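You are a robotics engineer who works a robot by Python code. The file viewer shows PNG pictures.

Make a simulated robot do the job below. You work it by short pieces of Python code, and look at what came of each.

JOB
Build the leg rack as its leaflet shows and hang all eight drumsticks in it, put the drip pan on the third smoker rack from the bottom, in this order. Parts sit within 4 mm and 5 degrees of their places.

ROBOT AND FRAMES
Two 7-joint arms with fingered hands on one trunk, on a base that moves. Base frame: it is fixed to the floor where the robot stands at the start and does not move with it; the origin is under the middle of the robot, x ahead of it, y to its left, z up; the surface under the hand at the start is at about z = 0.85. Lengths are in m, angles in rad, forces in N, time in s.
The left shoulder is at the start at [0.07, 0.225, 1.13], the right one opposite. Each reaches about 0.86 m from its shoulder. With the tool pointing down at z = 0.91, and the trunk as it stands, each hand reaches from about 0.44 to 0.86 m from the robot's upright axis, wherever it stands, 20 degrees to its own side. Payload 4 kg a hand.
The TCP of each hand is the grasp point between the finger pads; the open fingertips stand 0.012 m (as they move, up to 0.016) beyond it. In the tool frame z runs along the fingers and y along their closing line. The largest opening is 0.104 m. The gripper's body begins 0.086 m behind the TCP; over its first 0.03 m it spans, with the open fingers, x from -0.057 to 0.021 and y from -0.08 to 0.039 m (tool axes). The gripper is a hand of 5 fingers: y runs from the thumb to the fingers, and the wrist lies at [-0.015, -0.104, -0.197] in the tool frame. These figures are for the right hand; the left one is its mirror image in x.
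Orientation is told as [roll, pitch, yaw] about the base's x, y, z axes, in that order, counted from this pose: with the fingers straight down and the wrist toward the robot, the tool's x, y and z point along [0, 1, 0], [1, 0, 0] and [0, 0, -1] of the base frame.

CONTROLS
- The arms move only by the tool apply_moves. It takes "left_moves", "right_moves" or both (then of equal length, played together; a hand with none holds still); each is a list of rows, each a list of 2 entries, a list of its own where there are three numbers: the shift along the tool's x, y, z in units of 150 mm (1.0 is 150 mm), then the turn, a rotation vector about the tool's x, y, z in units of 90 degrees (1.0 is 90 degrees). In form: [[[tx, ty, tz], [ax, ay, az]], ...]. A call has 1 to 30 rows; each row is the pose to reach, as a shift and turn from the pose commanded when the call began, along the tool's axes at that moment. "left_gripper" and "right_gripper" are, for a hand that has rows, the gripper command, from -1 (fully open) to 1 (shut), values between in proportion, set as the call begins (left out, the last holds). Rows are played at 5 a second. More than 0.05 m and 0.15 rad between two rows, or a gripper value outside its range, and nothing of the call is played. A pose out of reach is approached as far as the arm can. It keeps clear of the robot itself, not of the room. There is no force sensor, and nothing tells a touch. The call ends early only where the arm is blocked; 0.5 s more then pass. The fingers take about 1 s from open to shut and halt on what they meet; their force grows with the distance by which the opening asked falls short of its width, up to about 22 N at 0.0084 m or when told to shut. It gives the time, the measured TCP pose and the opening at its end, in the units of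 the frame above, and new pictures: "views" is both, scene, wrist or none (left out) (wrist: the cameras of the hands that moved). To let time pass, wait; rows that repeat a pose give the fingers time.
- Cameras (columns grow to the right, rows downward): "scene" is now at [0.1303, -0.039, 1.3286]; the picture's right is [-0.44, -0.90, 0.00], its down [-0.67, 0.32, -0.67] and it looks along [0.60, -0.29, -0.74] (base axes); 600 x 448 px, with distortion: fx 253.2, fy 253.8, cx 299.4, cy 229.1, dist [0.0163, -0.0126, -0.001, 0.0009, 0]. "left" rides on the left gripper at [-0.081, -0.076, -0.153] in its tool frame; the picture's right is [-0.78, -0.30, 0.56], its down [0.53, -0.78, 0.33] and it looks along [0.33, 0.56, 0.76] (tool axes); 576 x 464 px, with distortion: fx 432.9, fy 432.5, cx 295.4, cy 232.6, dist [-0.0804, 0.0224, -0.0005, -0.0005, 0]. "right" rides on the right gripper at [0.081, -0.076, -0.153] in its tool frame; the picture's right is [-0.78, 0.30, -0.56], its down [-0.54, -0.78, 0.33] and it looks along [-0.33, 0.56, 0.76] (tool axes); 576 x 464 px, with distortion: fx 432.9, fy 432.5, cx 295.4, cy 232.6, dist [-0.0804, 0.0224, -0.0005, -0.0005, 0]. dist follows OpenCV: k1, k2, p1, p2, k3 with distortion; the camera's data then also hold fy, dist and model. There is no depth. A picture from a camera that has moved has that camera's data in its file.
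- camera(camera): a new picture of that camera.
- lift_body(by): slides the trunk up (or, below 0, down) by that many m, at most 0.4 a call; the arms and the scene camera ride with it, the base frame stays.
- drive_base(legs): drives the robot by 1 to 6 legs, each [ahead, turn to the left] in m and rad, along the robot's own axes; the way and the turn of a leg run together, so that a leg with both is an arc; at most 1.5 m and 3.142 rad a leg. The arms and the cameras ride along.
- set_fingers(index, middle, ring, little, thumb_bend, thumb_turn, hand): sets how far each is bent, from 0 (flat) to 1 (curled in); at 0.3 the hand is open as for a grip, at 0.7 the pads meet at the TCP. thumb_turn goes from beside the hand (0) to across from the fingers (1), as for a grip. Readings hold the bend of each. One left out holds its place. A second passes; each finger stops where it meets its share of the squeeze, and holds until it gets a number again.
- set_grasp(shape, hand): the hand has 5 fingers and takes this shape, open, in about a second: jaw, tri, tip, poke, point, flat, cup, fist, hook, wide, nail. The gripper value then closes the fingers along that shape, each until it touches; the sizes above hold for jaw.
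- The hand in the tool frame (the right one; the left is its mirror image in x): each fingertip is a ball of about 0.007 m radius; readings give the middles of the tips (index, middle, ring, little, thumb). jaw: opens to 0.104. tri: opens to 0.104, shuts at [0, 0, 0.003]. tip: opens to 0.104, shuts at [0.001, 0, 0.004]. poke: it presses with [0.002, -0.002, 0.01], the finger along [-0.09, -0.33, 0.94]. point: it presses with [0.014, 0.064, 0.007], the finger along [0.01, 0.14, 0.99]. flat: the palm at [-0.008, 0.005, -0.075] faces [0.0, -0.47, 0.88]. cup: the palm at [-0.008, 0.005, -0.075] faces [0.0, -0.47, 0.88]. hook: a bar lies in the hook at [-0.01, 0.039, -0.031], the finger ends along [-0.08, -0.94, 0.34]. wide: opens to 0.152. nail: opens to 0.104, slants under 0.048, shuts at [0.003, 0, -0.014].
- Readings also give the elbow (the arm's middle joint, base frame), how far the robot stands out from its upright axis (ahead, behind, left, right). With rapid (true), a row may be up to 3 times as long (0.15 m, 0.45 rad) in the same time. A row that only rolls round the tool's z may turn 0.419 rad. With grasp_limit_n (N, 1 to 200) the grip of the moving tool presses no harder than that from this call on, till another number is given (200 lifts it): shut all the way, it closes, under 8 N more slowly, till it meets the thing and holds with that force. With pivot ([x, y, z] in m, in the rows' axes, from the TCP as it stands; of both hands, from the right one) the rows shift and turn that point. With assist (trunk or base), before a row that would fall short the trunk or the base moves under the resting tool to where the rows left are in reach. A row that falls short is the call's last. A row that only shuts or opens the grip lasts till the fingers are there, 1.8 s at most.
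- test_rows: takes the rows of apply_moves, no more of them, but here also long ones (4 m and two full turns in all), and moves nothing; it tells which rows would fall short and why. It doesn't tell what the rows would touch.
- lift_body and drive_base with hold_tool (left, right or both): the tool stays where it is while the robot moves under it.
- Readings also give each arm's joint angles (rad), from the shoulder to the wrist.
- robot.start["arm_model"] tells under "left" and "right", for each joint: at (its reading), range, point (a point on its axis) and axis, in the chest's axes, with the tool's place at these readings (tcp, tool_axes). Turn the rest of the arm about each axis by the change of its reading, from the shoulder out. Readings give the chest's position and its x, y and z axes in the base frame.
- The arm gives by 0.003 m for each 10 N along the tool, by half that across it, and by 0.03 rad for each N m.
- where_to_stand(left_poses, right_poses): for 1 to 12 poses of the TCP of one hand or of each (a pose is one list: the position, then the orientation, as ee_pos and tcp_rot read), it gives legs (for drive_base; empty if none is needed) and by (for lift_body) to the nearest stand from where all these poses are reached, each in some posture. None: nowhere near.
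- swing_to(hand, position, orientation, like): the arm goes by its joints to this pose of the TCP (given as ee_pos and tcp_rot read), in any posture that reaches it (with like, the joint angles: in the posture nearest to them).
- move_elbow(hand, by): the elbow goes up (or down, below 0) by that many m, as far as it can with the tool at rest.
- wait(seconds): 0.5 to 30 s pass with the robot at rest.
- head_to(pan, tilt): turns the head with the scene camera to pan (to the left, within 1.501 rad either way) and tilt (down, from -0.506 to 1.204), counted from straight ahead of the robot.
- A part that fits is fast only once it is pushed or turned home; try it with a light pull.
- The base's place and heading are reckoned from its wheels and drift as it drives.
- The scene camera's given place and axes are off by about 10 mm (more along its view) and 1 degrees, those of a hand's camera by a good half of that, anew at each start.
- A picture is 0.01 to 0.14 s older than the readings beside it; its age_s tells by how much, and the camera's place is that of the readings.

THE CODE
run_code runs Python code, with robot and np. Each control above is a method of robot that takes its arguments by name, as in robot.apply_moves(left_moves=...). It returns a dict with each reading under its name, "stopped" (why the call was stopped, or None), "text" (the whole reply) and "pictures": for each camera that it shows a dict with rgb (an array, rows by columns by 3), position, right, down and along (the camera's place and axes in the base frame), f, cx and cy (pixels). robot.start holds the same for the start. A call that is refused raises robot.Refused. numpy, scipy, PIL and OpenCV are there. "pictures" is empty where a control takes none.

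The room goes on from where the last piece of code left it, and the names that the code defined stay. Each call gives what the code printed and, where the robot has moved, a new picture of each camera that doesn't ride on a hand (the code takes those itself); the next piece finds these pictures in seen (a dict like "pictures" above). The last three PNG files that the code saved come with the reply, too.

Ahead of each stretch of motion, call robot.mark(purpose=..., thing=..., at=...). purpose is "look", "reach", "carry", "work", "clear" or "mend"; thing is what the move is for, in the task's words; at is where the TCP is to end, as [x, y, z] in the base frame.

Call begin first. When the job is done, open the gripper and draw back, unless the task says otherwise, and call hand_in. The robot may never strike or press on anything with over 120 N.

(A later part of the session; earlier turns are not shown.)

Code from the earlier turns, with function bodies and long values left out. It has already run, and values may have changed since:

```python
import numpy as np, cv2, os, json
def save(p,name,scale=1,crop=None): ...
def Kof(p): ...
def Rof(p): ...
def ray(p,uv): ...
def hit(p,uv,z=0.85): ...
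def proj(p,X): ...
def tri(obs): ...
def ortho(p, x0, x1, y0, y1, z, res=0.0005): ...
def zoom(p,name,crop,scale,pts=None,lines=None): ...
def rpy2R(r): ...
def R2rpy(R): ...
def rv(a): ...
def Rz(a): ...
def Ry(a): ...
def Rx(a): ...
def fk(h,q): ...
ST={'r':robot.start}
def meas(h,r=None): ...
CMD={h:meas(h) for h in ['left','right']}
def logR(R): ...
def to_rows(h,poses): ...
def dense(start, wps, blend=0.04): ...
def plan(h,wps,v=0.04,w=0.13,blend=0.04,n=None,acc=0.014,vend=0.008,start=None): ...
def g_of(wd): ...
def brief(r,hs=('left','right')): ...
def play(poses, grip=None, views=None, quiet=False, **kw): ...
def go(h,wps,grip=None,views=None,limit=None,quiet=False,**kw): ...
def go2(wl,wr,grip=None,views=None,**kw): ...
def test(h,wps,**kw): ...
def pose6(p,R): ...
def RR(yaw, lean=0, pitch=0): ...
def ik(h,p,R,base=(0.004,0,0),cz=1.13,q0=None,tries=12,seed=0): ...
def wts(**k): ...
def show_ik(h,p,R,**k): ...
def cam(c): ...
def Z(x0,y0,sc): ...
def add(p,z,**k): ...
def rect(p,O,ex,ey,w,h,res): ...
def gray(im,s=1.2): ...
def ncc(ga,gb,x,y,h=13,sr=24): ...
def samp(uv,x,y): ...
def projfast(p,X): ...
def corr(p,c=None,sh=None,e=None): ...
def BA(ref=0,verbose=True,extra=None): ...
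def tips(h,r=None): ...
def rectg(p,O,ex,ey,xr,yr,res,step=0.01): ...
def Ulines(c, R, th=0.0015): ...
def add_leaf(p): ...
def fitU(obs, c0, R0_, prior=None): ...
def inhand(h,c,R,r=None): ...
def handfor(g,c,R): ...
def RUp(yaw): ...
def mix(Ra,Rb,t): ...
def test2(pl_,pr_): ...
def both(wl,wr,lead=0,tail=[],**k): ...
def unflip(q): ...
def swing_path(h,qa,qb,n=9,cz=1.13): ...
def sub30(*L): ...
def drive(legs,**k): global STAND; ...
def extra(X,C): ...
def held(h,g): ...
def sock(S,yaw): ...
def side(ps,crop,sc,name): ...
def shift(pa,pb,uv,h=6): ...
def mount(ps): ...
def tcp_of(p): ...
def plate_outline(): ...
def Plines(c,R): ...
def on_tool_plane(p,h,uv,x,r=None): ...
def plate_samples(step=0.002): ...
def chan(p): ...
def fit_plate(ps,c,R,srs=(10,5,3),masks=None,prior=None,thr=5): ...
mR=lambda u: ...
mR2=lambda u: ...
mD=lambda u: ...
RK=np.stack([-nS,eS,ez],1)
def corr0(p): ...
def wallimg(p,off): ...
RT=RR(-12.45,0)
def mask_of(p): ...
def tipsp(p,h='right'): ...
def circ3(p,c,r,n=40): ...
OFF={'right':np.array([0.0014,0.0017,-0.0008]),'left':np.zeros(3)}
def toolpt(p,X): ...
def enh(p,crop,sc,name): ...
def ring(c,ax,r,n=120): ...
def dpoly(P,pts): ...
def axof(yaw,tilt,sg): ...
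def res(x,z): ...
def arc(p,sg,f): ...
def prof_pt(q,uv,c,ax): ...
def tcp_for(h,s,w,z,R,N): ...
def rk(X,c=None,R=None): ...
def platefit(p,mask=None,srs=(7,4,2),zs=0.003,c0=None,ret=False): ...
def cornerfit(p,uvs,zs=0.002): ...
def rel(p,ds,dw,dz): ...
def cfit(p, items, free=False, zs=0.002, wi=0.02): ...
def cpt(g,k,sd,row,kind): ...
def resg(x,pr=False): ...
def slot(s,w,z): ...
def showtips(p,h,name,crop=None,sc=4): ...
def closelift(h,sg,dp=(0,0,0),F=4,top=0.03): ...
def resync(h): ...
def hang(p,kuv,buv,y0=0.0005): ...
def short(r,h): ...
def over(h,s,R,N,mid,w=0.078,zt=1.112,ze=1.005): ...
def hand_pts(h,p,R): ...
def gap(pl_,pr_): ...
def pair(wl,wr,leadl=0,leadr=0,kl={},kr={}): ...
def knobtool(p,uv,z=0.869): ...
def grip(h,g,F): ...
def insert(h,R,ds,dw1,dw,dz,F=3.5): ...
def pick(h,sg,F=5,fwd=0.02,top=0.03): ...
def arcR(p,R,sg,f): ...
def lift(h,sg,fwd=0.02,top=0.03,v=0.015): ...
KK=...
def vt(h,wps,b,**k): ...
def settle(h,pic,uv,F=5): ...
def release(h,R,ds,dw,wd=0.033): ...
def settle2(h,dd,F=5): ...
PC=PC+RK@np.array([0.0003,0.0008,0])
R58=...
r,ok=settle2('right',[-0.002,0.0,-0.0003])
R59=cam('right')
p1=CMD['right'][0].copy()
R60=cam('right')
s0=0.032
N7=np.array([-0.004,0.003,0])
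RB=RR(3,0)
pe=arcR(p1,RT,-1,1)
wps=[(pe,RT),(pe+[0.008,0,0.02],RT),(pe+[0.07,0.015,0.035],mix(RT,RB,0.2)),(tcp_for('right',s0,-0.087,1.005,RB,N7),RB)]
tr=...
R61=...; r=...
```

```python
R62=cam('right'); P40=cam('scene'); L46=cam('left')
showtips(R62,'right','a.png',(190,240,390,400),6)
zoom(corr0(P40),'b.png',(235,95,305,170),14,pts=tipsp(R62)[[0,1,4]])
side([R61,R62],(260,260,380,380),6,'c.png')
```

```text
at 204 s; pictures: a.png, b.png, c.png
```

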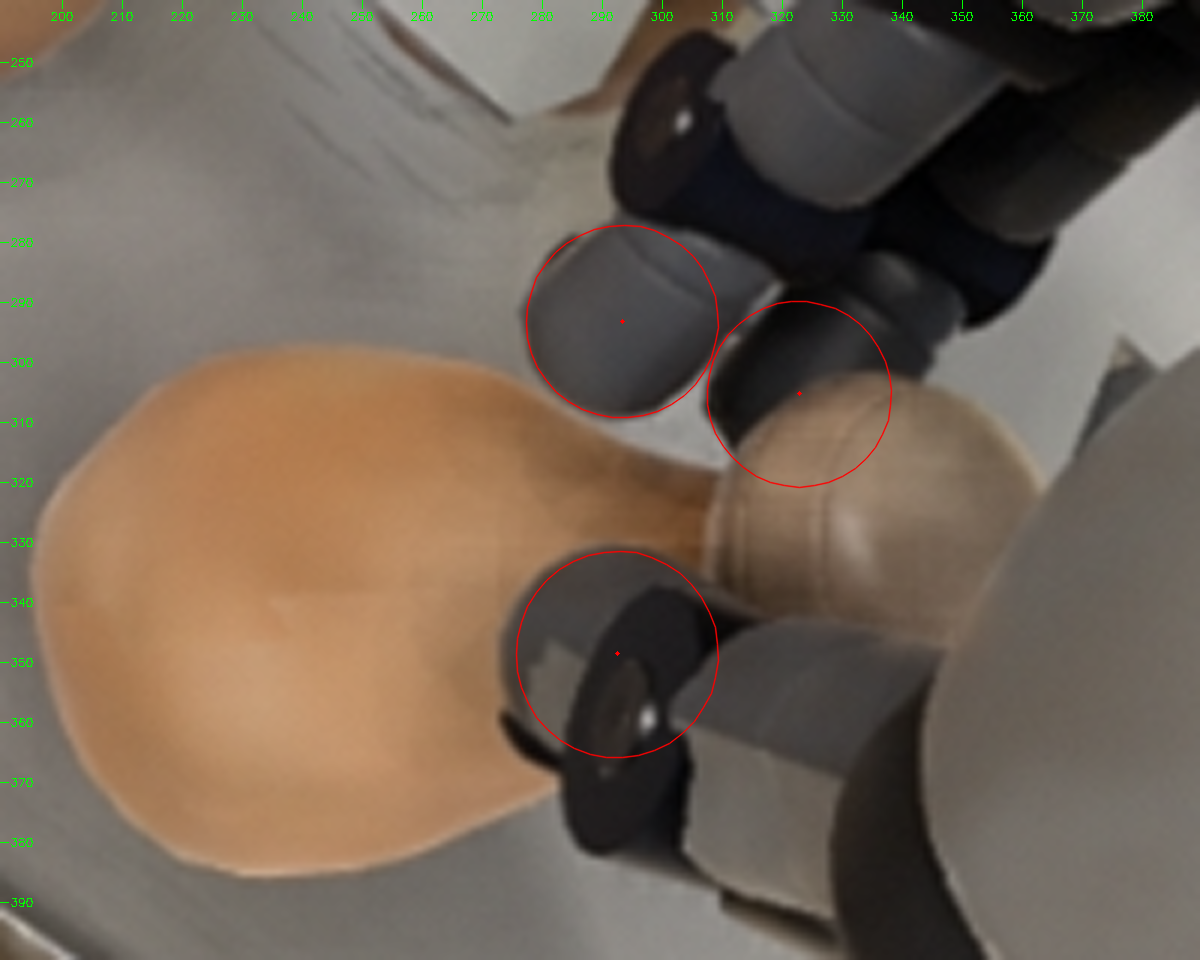

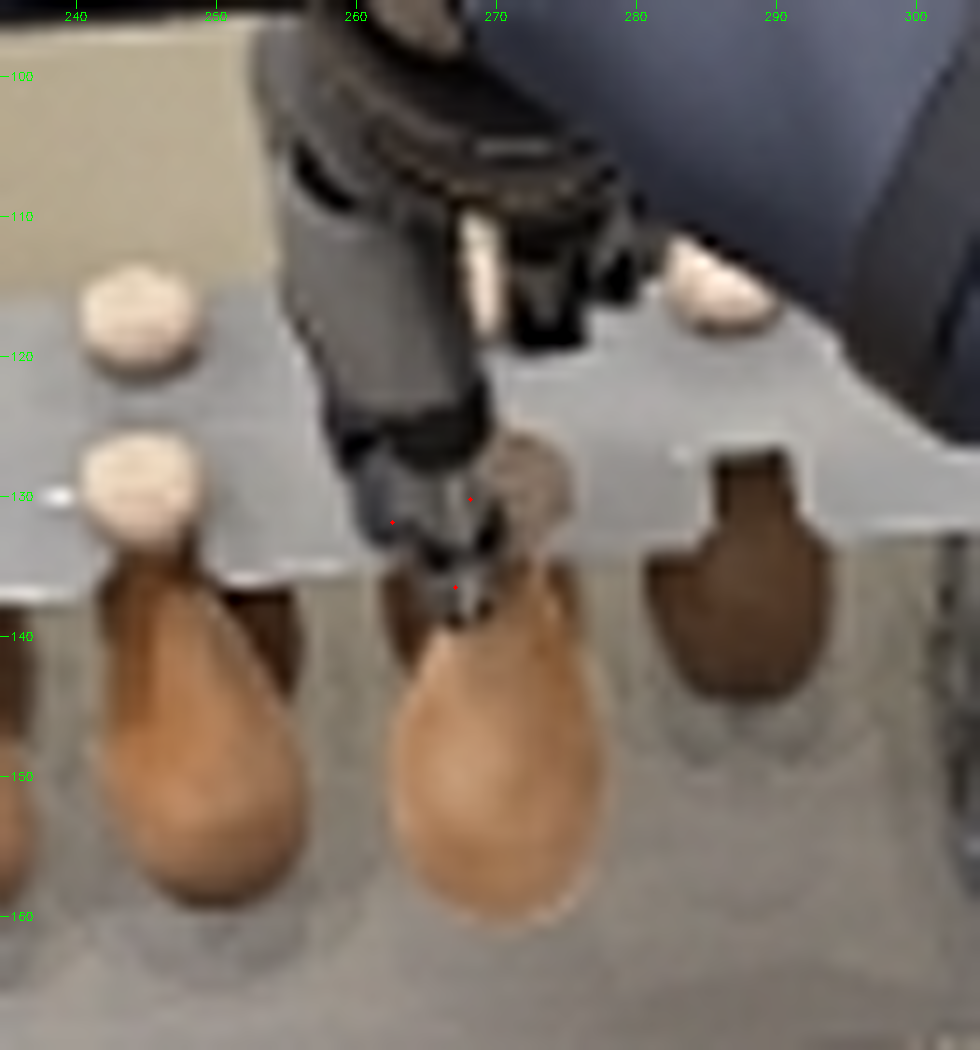

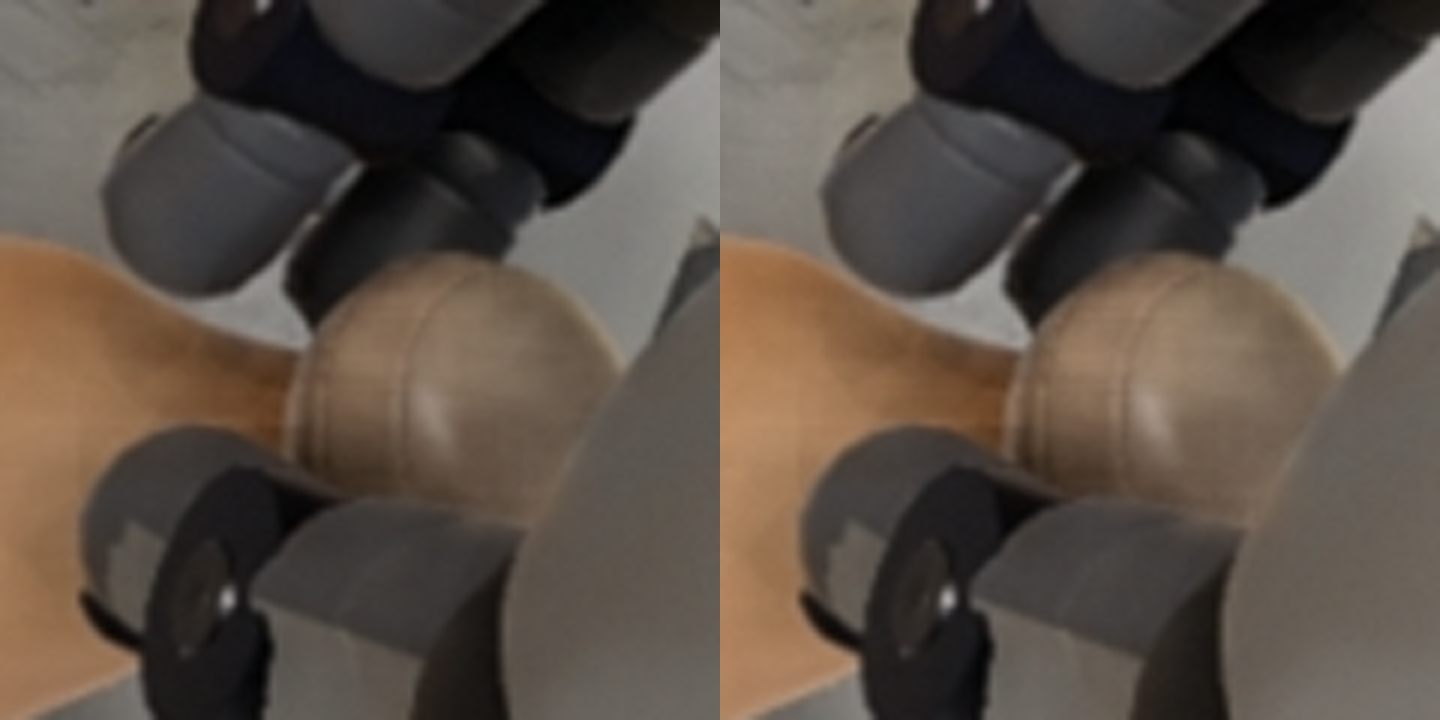

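```python
zq=Z(0,30,3); zs=Z(235,95,14)
q,cP,RP=cornerfit(R61,[zq(*p) for p in [(252,185),(389,310),(396,259),(556,454),(679,560),(831,692),(914,598),(695,51),(909,266),(1023,378),(870,680)]])
t,R=tcp_of(R61); print('tcp',rk(t,cP,RP),'tips',[rk(x,cP,RP) for x in tipsp(R61)[[0,1,4]]])
qs=corr0(P40)
# scene bias from the near knob at s=-0.032
kn=cP+RP@np.array([-0.0333,-0.028,0.0065]); bias=np.array(zs(141,490))-proj(qs,kn[None])[0]; print('bias',bias)
Xk,e=tri([(q,(337.5,332)),(qs,np.array(zs(515,485))-bias)]); print('knob',rk(Xk,cP,RP),toolpt(R61,Xk),e)
Xb,e=tri([(q,(238,341)),(qs,np.array(zs(496,780))-bias)]); print('body',rk(Xb,cP,RP),toolpt(R61,Xb),e,np.linalg.norm(Xb-Xk))
for y0 in (-0.002,-0.004,-0.006): K,u,N=hang(R61,(337.5,332),(238,341),y0=y0); print('   ',rk(t+R@N,cP,RP),rk(t+R@K,cP,RP))
for uv in ((411,152),(695,408),(833,247),(1057,470)): print(rk(hit(q,zq(*uv),cP[2]+0.0065),cP,RP))
```

```text
shift [-1.6 -0.8  1.1] yaw -0.28 rms 0.42
tcp [ 29.2 -89.2  40.3] tips [array([ 20.6, -81.7,  36.9]), array([ 36.5, -76.1,  36.4]), array([  31.9, -102.9,   37.5])]
bias [-0.3048 -0.4921]
knob [ 45.9 -85.4  43.4] [-0.0171  0.0012 -0.003 ] [array([ 2.1, -0.4]), array([-0.2,  0.3])]
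body [ 34.  -87.  -28.6] [-0.0046  0.0014  0.0689] [array([2.9, 0.2]), array([-0.4,  0.4])] 0.07296133477006031
knob [-12.8  -2.   -7.9] body [-2.4  0.2 67.4] tilt x,y [7.8 1.6] neck [-9.9 -1.4 12.7]
    [ 39.3 -89.1  27.7] [ 42.1 -89.3  48.3]
knob [-10.2  -4.  -11.7] body [-0.9 -1.1 63.7] tilt x,y [7.  2.2] neck [-7.2 -3.1 12.7]
    [ 36.9 -91.1  27.6] [ 39.8 -91.6  52.1]
knob [ -7.6  -6.  -15.6] body [ 0.5 -2.4 59.9] tilt x,y [6.1 2.7] neck [-4.5 -4.7 12.7]
    [ 34.5 -93.1  27.6] [ 37.5 -94.   55.9]
[-97.6 -27.8   6.5]
[-33.6 -27.3   6.5]
[-33.6  29.    6.5]
[33.8 28.5  6.5]
at 204 s; pictures: none, as the robot has not moved
```

```python
pA=CMD['right'][0].copy(); Pa=cam('scene')
r=go('right',[(rel(pA,-0.0092,0.022,-0.028),RB),(rel(pA,-0.0092,0.059,-0.028),RB)],v=0.014,blend=0.01,vend=0.006,limit=3)
R63=cam('right'); Pb=cam('scene'); print(r['right_fingertips'],short(r,0))
zoom(corr0(R63),'a.png',(140,160,420,444),4,lines=Plines(cP,RP))
side([Pa,Pb],(190,70,340,200),5,'b.png')
print([shift(Pa,Pb,uv) for uv in ((201,140),(210,178),(313,168),(256,288))])
```

```text
t 205.9 stopped None chest [0.0648, 0.0008, 1.286] base [0.0637, 0.0004, -0.008]
  right [ 0.8262 -0.0451  0.9759] err mm [-0.6  1.  -2.6] deg [-0.3 -0.  -0.1] w 0.0114 q [1.201, -0.033, -0.93, 0.613, 0.517, -1.028, 0.536] elbow [0.4431, -0.2001, 1.1786]
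[[0.0074, 0.0087, 0.0034], [-0.0091, 0.0119, 0.004], [-0.0252, -0.0047, -0.0608], [-0.0352, -0.0074, -0.067], [0.0006, -0.0154, 0.0019]] False
[array([0.19, 0.43]), None, array([0.11, 0.3 ]), array([0.05, 0.  ])]
at 206 s; pictures: scene, a.png, b.png
```

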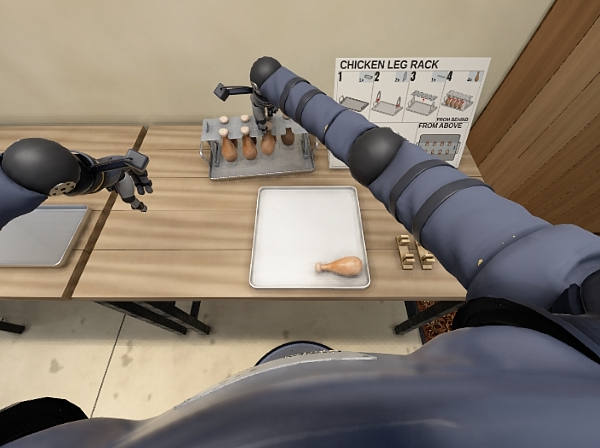

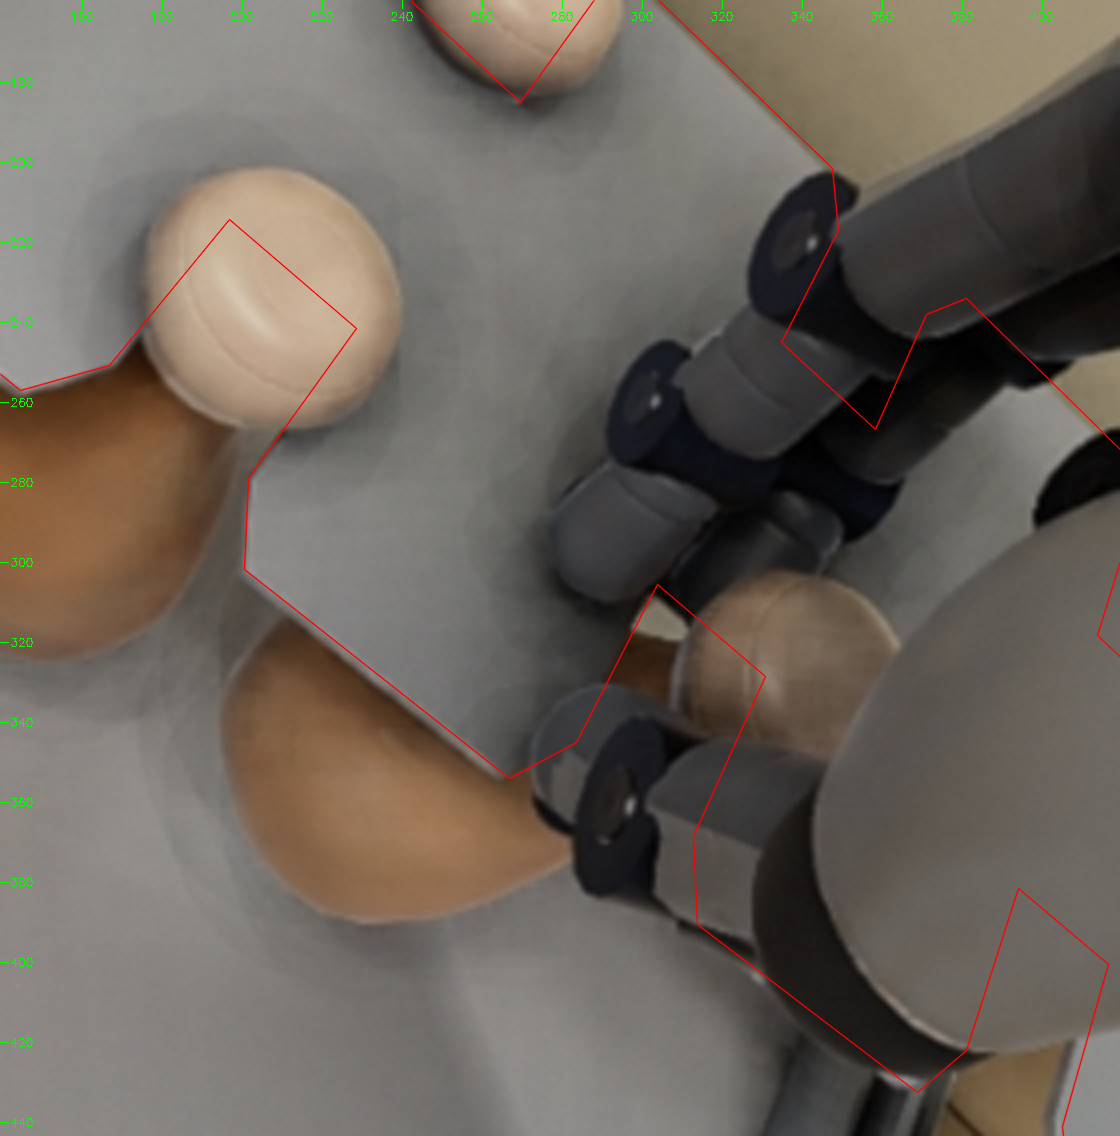

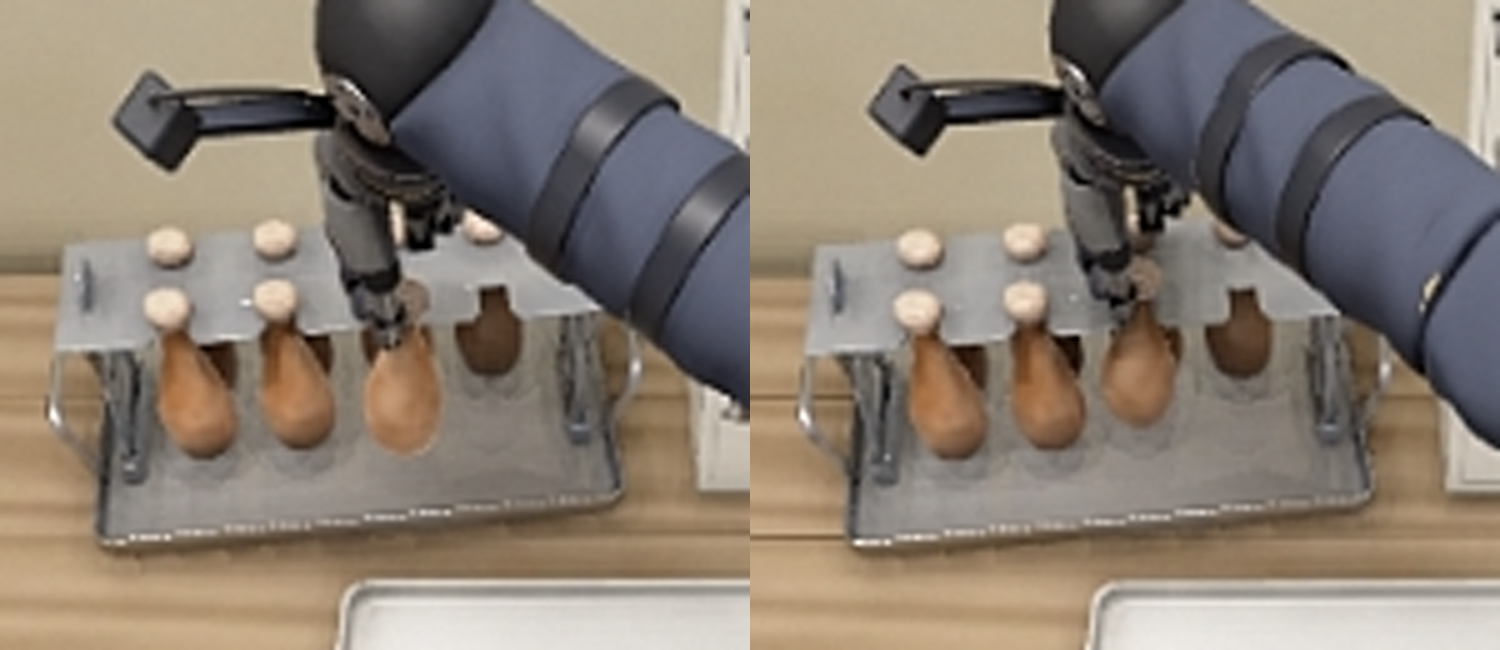

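```python
t,R=tcp_of(R63); print('tcp',rk(t,cP,RP))
R64=release('right',RB,0.001,0.002,wd=0.034)
zoom(corr0(R64),'a.png',(140,160,420,444),4,lines=Plines(cP,RP))
```

```text
tcp [ 20.7 -31.   11.2]
t 207.4 w 0.0359 [[0.0091, 0.0239, 0.0037], [-0.0085, 0.0235, 0.0039], [0.0003, -0.0257, 0.0027]]
t 207.4 stopped None chest [0.0647, 0.0009, 1.2858] base [0.0637, 0.0004, -0.008]
  right [ 0.8297 -0.0452  0.9778] err mm [ 1.   2.1 -0.7] deg [-0.3 -0.1 -0.1] w 0.0359 q [1.223, -0.03, -0.986, 0.592, 0.569, -1.011, 0.545] elbow [0.4457, -0.2009, 1.1854]
at 207 s; pictures: scene, a.png
```

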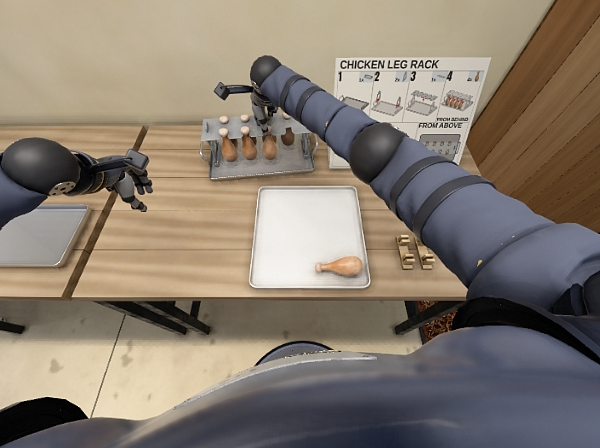

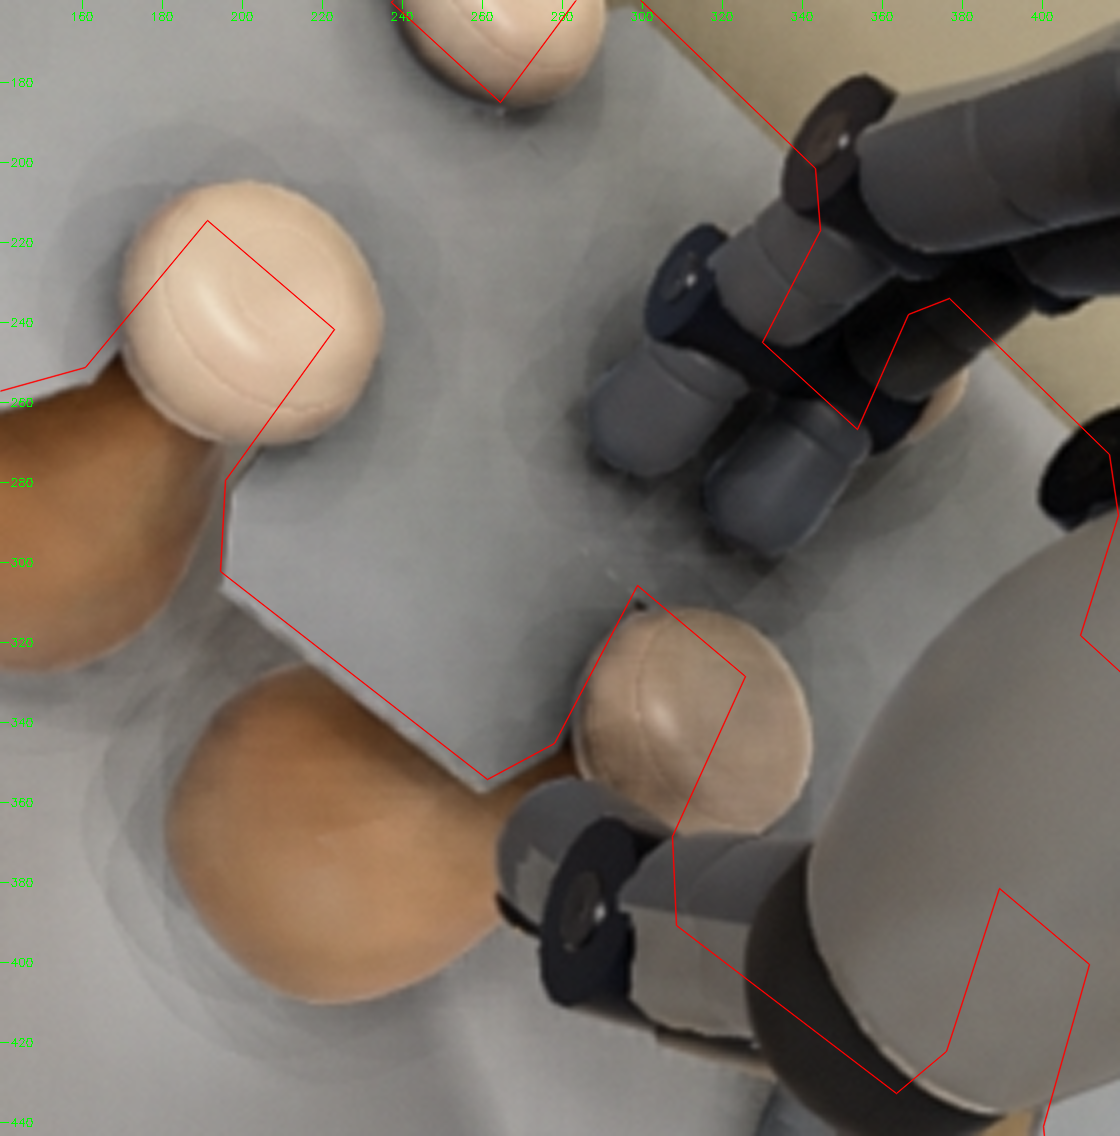

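```python
zq=Z(140,160,4)
q,c_,R_=cornerfit(R64,[zq(*p) for p in [(637,601),(483,793),(553,756),(223,588),(230,496),(90,383),(500,116),(644,10)]])
print(rk(hit(q,zq(693,729),c_[2]+0.0065),c_,R_), rk(hit(q,zq(252,313),c_[2]+0.0065),c_,R_))
t,R=tcp_of(R64); print('tcp',rk(t,c_,R_),'tips',[rk(x,c_,R_) for x in tipsp(R64)[[0,1,4]]])
```

```text
shift [ 0.3 -1.4 -0.3] yaw -0.85 rms 0.82
[ 33.3 -31.7   6.5] [-33.3 -27.7   6.5]
tcp [ 20.7 -29.1  14. ] tips [array([ 8. , -6.9, 10.2]), array([25.4, -4.5, 10.1]), array([ 24.5, -54.5,  11.2])]
at 207 s; pictures: none, as the robot has not moved
```

```python
pB=CMD['right'][0].copy()
robot.mark(purpose='work',thing='drumstick',at=[float(x) for x in rel(pB,0.008,0.007,-0.0015)])
ps=[(rel(pB,0.005,0.0,-0.001),RB),(rel(pB,0.008,0.002,-0.0015),RB),(rel(pB,0.008,0.005,-0.0015),RB),(rel(pB,0.008,0.0072,-0.0015),RB)]
r=play({'right':ps})
R65=cam('right'); zoom(corr0(R65),'a.png',(140,160,420,444),4,lines=Plines(c_,R_))
```

```text
t 208.8 stopped None chest [0.0644, 0.0008, 1.2858] base [0.0637, 0.0004, -0.008]
  right [ 0.8341 -0.0537  0.9754] err mm [-1.1  2.2 -1.6] deg [-0.3 -0.1 -0.1] w 0.0356 q [1.234, -0.037, -0.976, 0.541, 0.581, -0.983, 0.511] elbow [0.4482, -0.2013, 1.1884]
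at 209 s; pictures: scene, a.png
```

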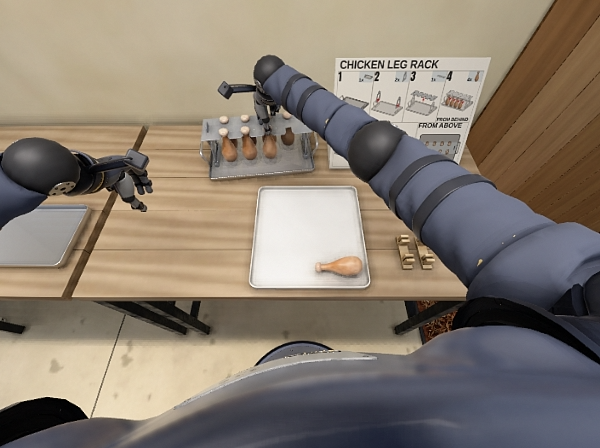

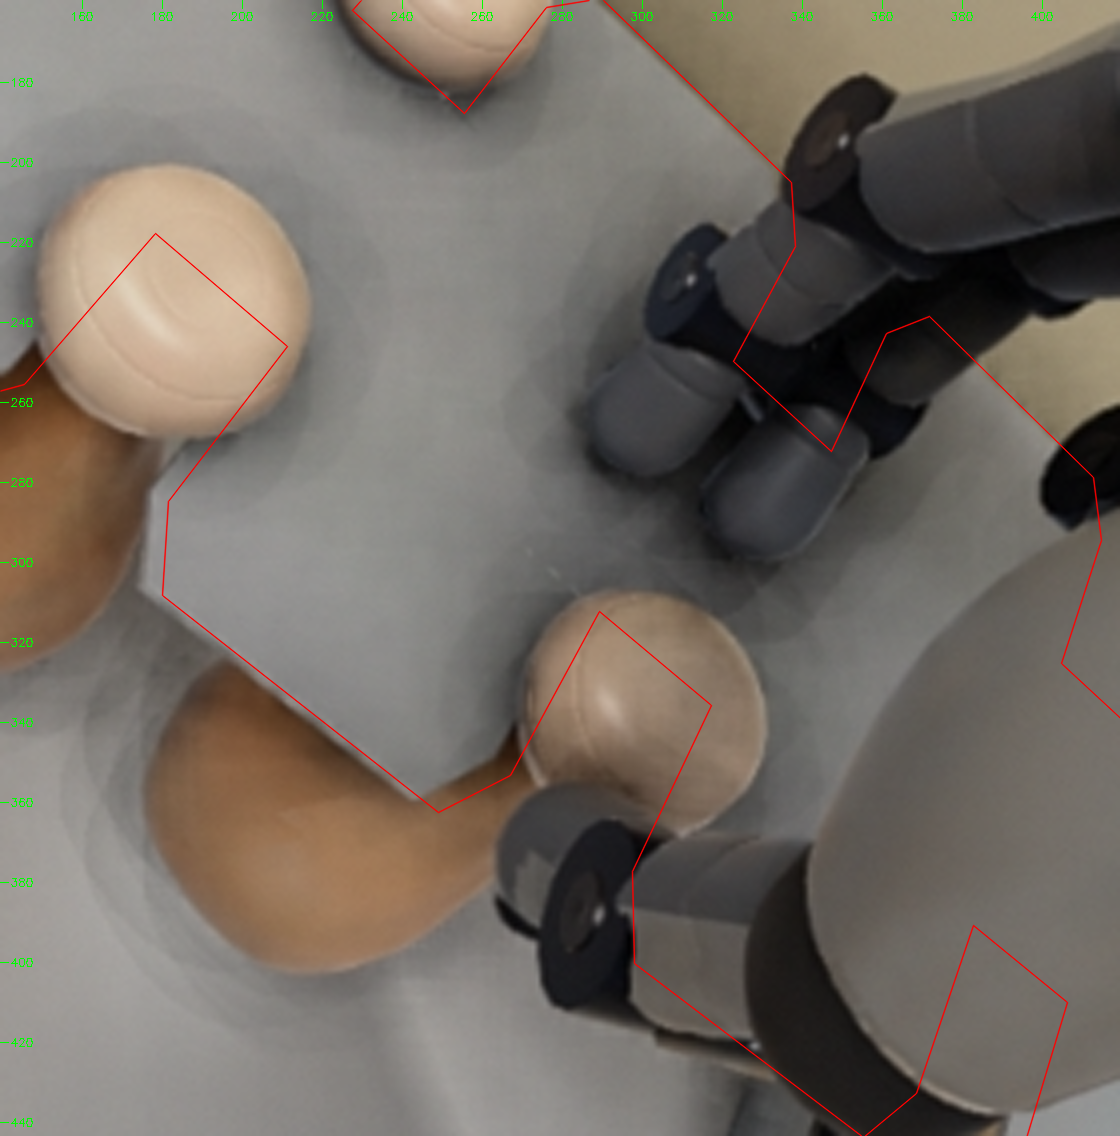

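```python
q,c_,R_=cornerfit(R65,[zq(*p) for p in [(414,800),(486,763),(139,586),(149,490),(1,374),(443,100)]])
print(rk(hit(q,zq(643,713),c_[2]+0.0065),c_,R_), rk(hit(q,zq(174,301),c_[2]+0.0065),c_,R_))
t,R=tcp_of(R65); print('tcp',rk(t,c_,R_),'tips',[rk(x,c_,R_) for x in tipsp(R65)[[0,1,4]]])
P41=cam('scene'); print([shift(Pb,P41,uv) for uv in ((201,140),(203,120),(211,177),(313,168),(256,288),(260,188))])
```

```text
shift [-2.3 -1.4 -1.3] yaw -0.51 rms 0.45
[ 33.4 -29.4   6.5] [-33.  -27.3   6.5]
tcp [ 28.  -23.4  12.3] tips [array([15.5, -1.1,  8.6]), array([33.5,  0.6,  8.2]), array([ 31.6, -48.8,   9.6])]
[array([0.02, 0.08]), array([-0.08,  0.  ]), array([-0.03, -0.02]), array([-0.  , -0.08]), array([ 0.15, -0.08]), array([-0.06, -0.1 ])]
at 209 s; pictures: none, as the robot has not moved
```

```python
p0=CMD['right'][0].copy(); pe=rel(p0,0,0.002,0)
r=play({'right':[(pe,RB)]},quiet=True); R66=cam('right')
Gc=np.array([0.4748,-0.1291,0.868])+RT@np.array([-0.0022,0,0])+(KK['R4']-KK['R3']); Gc[2]=0.8697
wps=[(rel(pe,0,-0.005,0.004),RB),(rel(pe,0,-0.007,0.045),RB),(np.array([0.66,-0.08,1.01]),mix(RB,RT,0.6)),(Gc+[0.025,0,0.075],RT),(Gc+[0,0,0.04],RT),(Gc,RT)]
tr=test('right',wps+[(arcR(Gc,RT,-1,0.5),RT),(arcR(Gc,RT,-1,1),RT),(arcR(Gc,RT,-1,1)+[0.02,0,0.02],RT)],blend=0.03)
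zoom(corr0(R66),'b.png',(140,160,420,444),4)
if 'every row' in tr['text']:
    robot.mark(purpose='reach',thing='drumstick',at=[float(x) for x in Gc])
    ps=[(rel(pe,0,-0.004,0.003),RB)]; ps+=plan('right',wps[1:],v=0.04,blend=0.03,start=ps[0])
    r=play({'right':ps},{'right':g_of(0.038)},grasp_limit_n=9)
    R67=cam('right'); showtips(R67,'right','a.png'); print(r['right_fingertips'],short(r,0))
```

```text
right 19 rows: right hand would fall short: row 17, 18, 19 (row 17: joint 4, 6 at its end (1 is at the shoulder); short by 0.018 m and 0.0 rad; the last pose is in reach with the trunk moved by 0.05 m; with assist the robot looks for a place from which the rows are in reach)
right fingertips at the last pose, as now bent (base frame): [[0.445, -0.129, 0.989], [0.442, -0.146, 0.99], [0.408, -0.156, 1.05], [0.404, -0.167, 1.056], [0.396, -0.128, 0.99]]
at 209 s; pictures: scene, b.png
```

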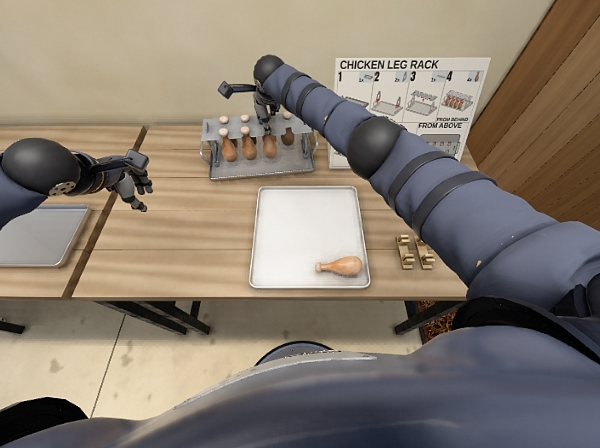

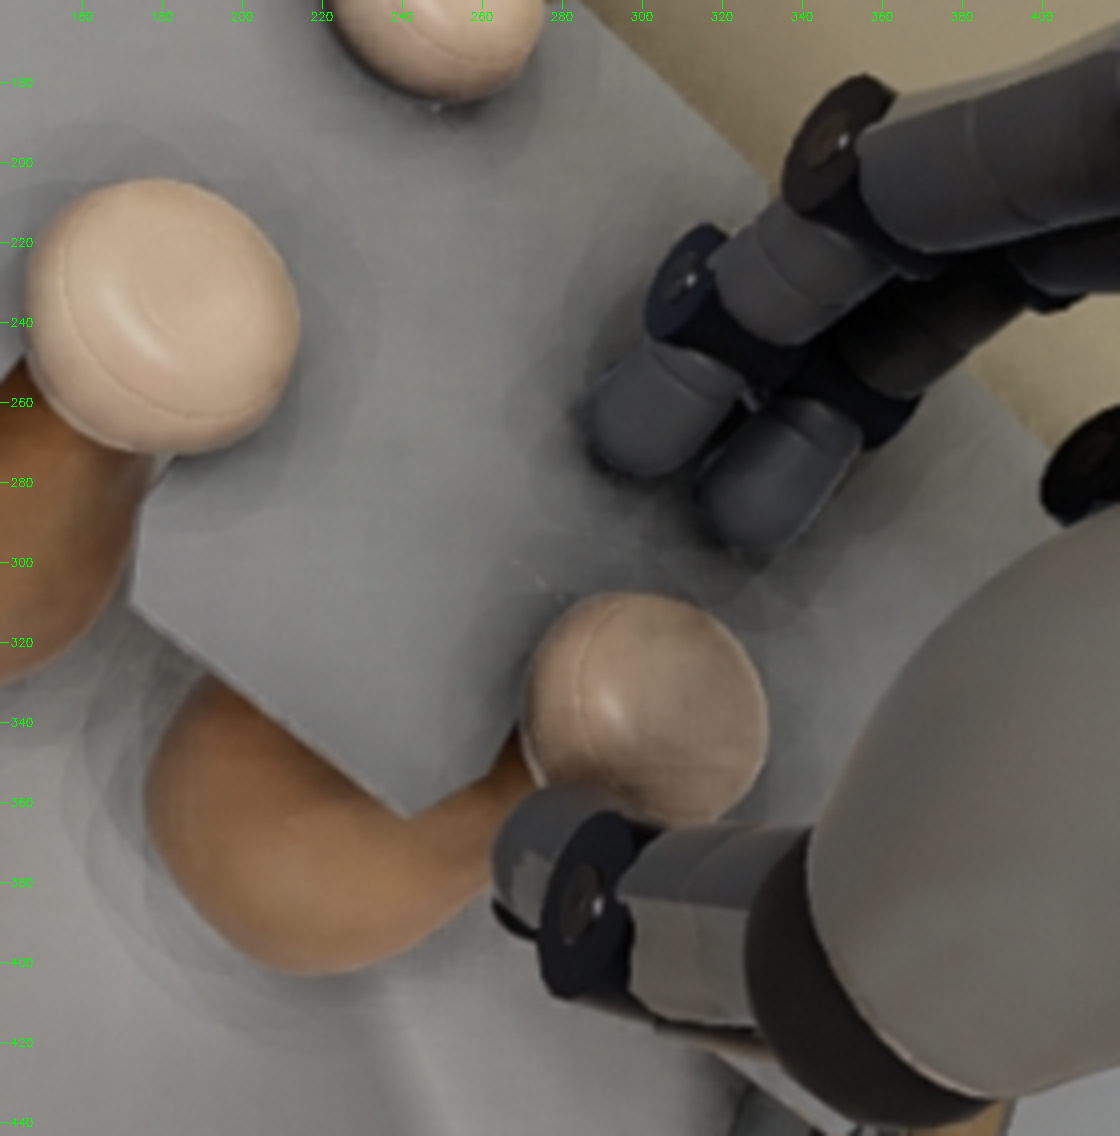

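```python
robot.mark(purpose='clear',thing='drumstick',at=[float(x) for x in rel(pe,0,-0.005,0.053)])
r=play({'right':[(rel(pe,0,-0.005,0.002),RB)]},quiet=True)
def body(by,**k):
    z0=ST['r']['chest position'][2]; r=robot.lift_body(by=by,**k); ST['r']=r; dz=r['chest position'][2]-z0
    hold=k.get('hold_tool')
    for h in CMD:
        if hold not in (h,'both'): CMD[h]=(CMD[h][0]+[0,0,by if abs(dz-by)<0.006 else dz],CMD[h][1])
    brief(r); return r
r=body(0.05)
R68=cam('right'); zoom(corr0(R68),'b.png',(0,100,420,464),3,lines=Plines(PC,RK))
wps=[(np.array([0.66,-0.08,1.015]),mix(RB,RT,0.6)),(Gc+[0.025,0,0.075],RT),(Gc+[0,0,0.04],RT),(Gc,RT)]
tr=test('right',wps+[(arcR(Gc,RT,-1,0.5),RT),(arcR(Gc,RT,-1,1),RT),(arcR(Gc,RT,-1,1)+[0.02,0,0.02],RT)],blend=0.03)
if 'every row' in tr['text']:
    robot.mark(purpose='reach',thing='drumstick',at=[float(x) for x in Gc])
    r=go('right',wps,v=0.04,blend=0.03,grip=g_of(0.038),limit=9)
    R67=cam('right'); showtips(R67,'right','a.png'); print(r['right_fingertips'],short(r,0))
```

```text
t 211.5 stopped None chest [0.0649, 0.0009, 1.3363] base [0.0637, 0.0004, -0.006]
  left [0.5797 0.2443 1.0811] err mm [-0.3  4.3  1.1] deg [0.1 0.3 0.1] w 0.0331 q [1.182, 1.108, -1.309, 2.126, 0.819, -1.255, 1.087] elbow [0.2938, 0.5098, 1.2815]
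  right [ 0.8339 -0.0526  1.0256] err mm [ 1.7  3.  -3.4] deg [-0.3 -0.1 -0.1] w 0.0342 q [1.244, -0.014, -1.061, 0.569, 0.644, -0.981, 0.548] elbow [0.4501, -0.2086, 1.2407]
right 18 rows: every row is in reach
right fingertips at the last pose, as now bent (base frame): [[0.445, -0.129, 0.989], [0.441, -0.147, 0.989], [0.408, -0.155, 1.049], [0.404, -0.167, 1.055], [0.396, -0.127, 0.99]]
t 215.1 stopped None chest [0.0649, -0.0014, 1.3347] base [0.0637, 0.0004, -0.008]
  right [ 0.4029 -0.1134  0.8677] err mm [-1.   2.6 -2. ] deg [ 0.1 -0.2  0.1] w 0.0374 q [0.438, 0.656, -1.452, 2.157, -0.136, -1.611, 1.656] elbow [0.2485, -0.413, 1.0901]
[[0.0087, 0.0261, 0.004], [-0.01, 0.0264, 0.0034], [-0.0248, -0.0073, -0.0557], [-0.0376, -0.0079, -0.062], [0.0001, -0.0273, 0.0024]] False
at 215 s; pictures: scene, b.png, a.png
```

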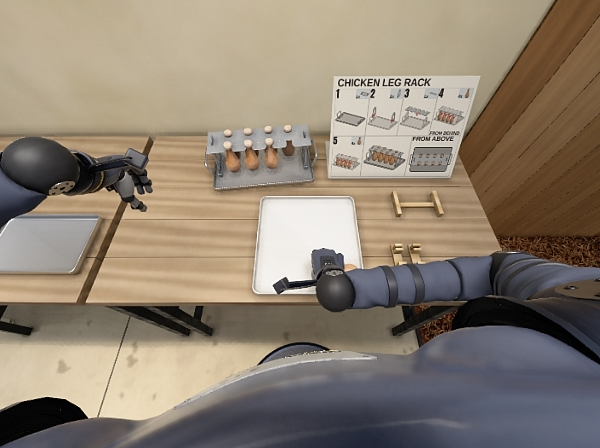

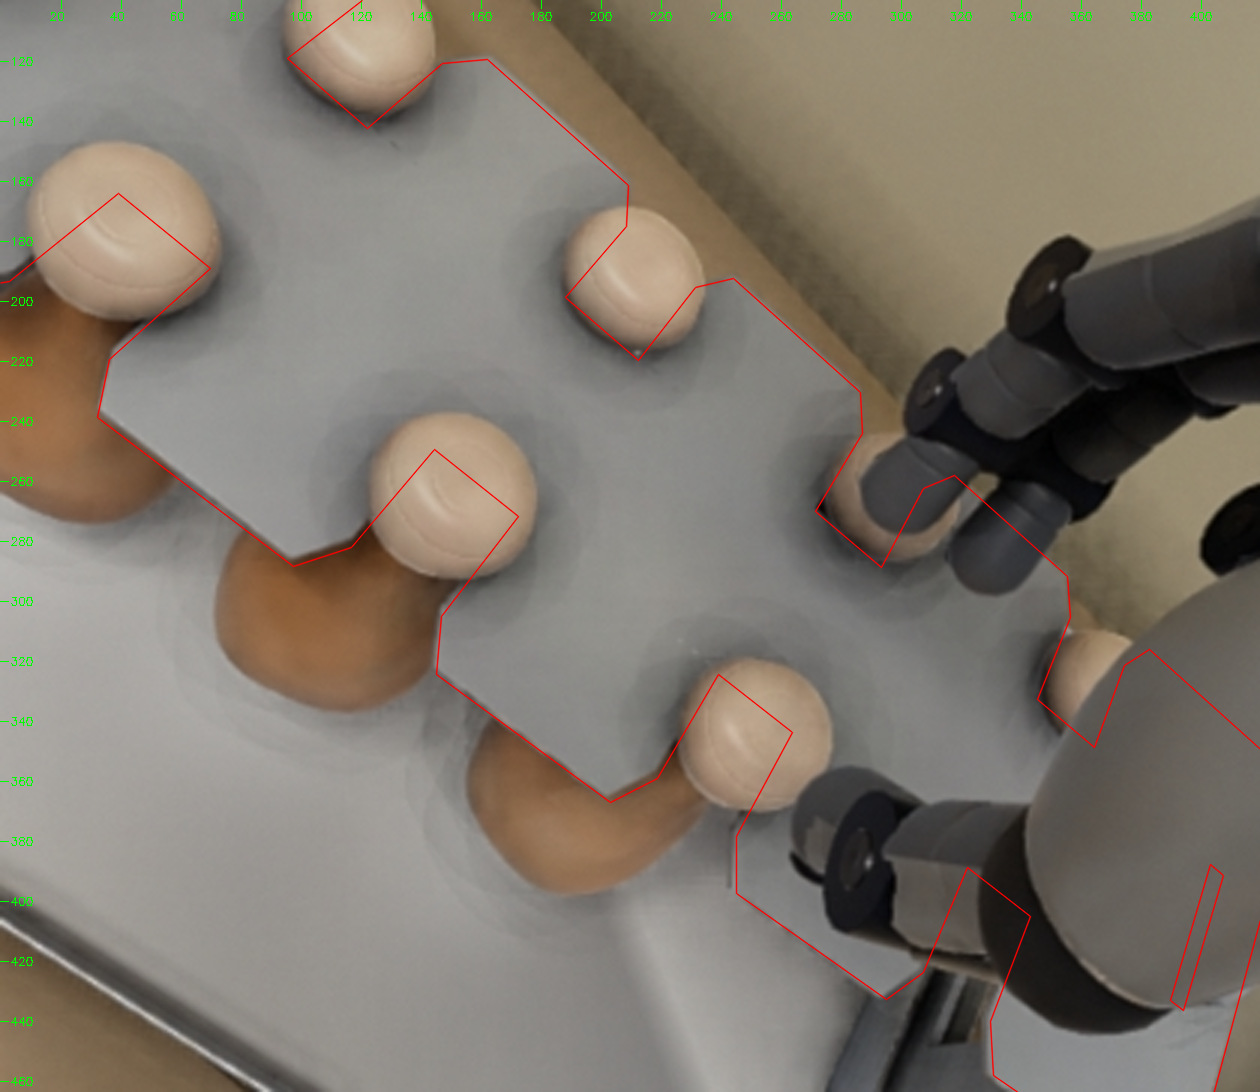

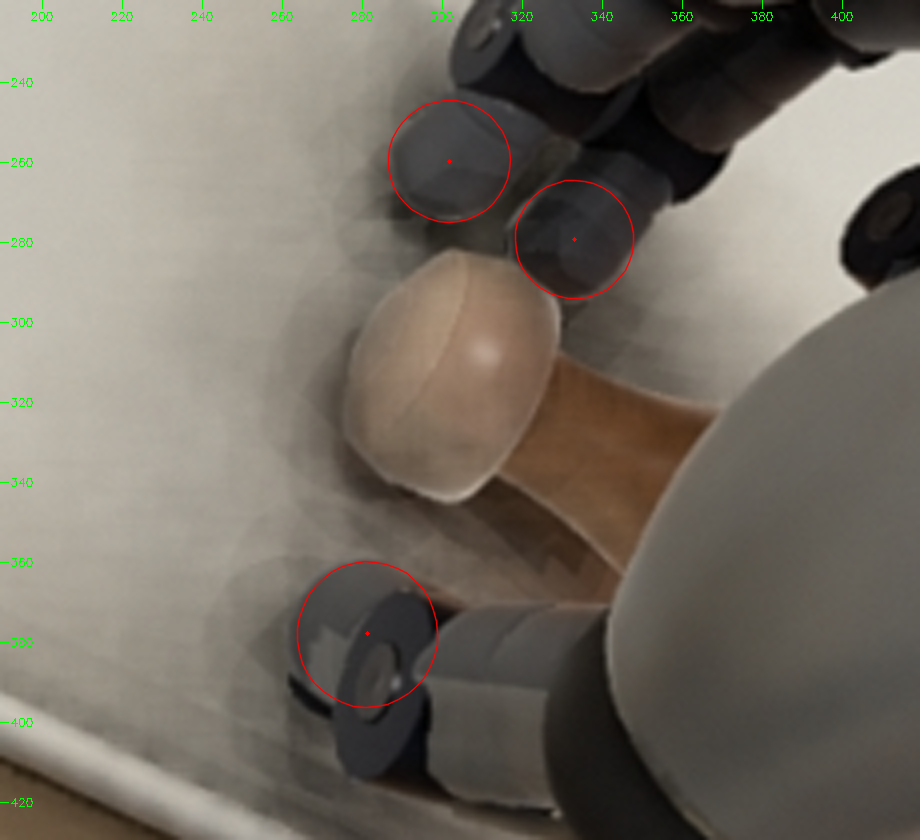

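```python
zq=Z(0,100,3)
q,c_,R_=cornerfit(R68,[zq(*p) for p in [(291,558),(349,541),(434,668),(438,610),(608,796),(733,887),(883,993),(487,58),(627,183),(732,277),(859,390),(98,410),(990,1018)]])
for uv in ((124,231),(454,495),(756,735),(634,278),(359,38),(893,498)): print(rk(hit(q,zq(*uv),c_[2]+0.0065),c_,R_))
k=knobtool(R67,Z(190,220,4)(452,376))
r=grip('right',1.0,5); f=r['right_fingertips']; ok=f[0][1]-f[1][1]>-0.002 and 0.014<r['right_gripper_width']<0.0235
R69=cam('right'); showtips(R69,'right','a.png',(220,235,390,410),5); print(ok)
if ok:
    robot.mark(purpose='carry',thing='drumstick',at=[float(x) for x in slot(0.096,-0.028,0.976)])
    r=lift('right',-1,fwd=0.01,top=0.018,v=0.014)
    R70=cam('right'); print(r['right_fingertips'],short(r,0)); showtips(R70,'right','b.png',(180,230,400,400),5)
```

```text
shift [-0.6  0.7 -0.5] yaw -0.15 rms 0.39
[-97.8 -27.8   6.5]
[-33.4 -27.5   6.5]
[ 33.4 -27.9   6.5]
[-33.3  28.8   6.5]
[-98.   28.5   6.5]
[34.3 30.   6.5]
knob [ 0.403  -0.1099  0.869 ] tool [ 2.7 -0.3 -2.1] tcp [ 0.4027 -0.1126  0.8669]
t 216.6 w 0.0211 [[0.0084, 0.0191, 0.0033], [-0.0091, 0.0148, 0.0027], [0.0006, -0.0171, 0.0024]]
True
t 219.0 stopped None chest [0.0653, -0.0006, 1.3365] base [0.0637, 0.0004, -0.008]
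  right [ 0.4114 -0.1337  0.9905] err mm [ 1.8  1.9 -2.2] deg [-0.3  0.   0.1] w 0.0201 q [0.572, 0.705, -1.285, 2.473, 0.099, -1.899, 1.536] elbow [0.2765, -0.4274, 1.1191]
[[0.0094, 0.0159, 0.0028], [-0.009, 0.016, 0.0043], [-0.0254, -0.0045, -0.063], [-0.0354, -0.0061, -0.0694], [-0.001, -0.0152, 0.0025]] False
at 219 s; pictures: scene, a.png, b.png
```

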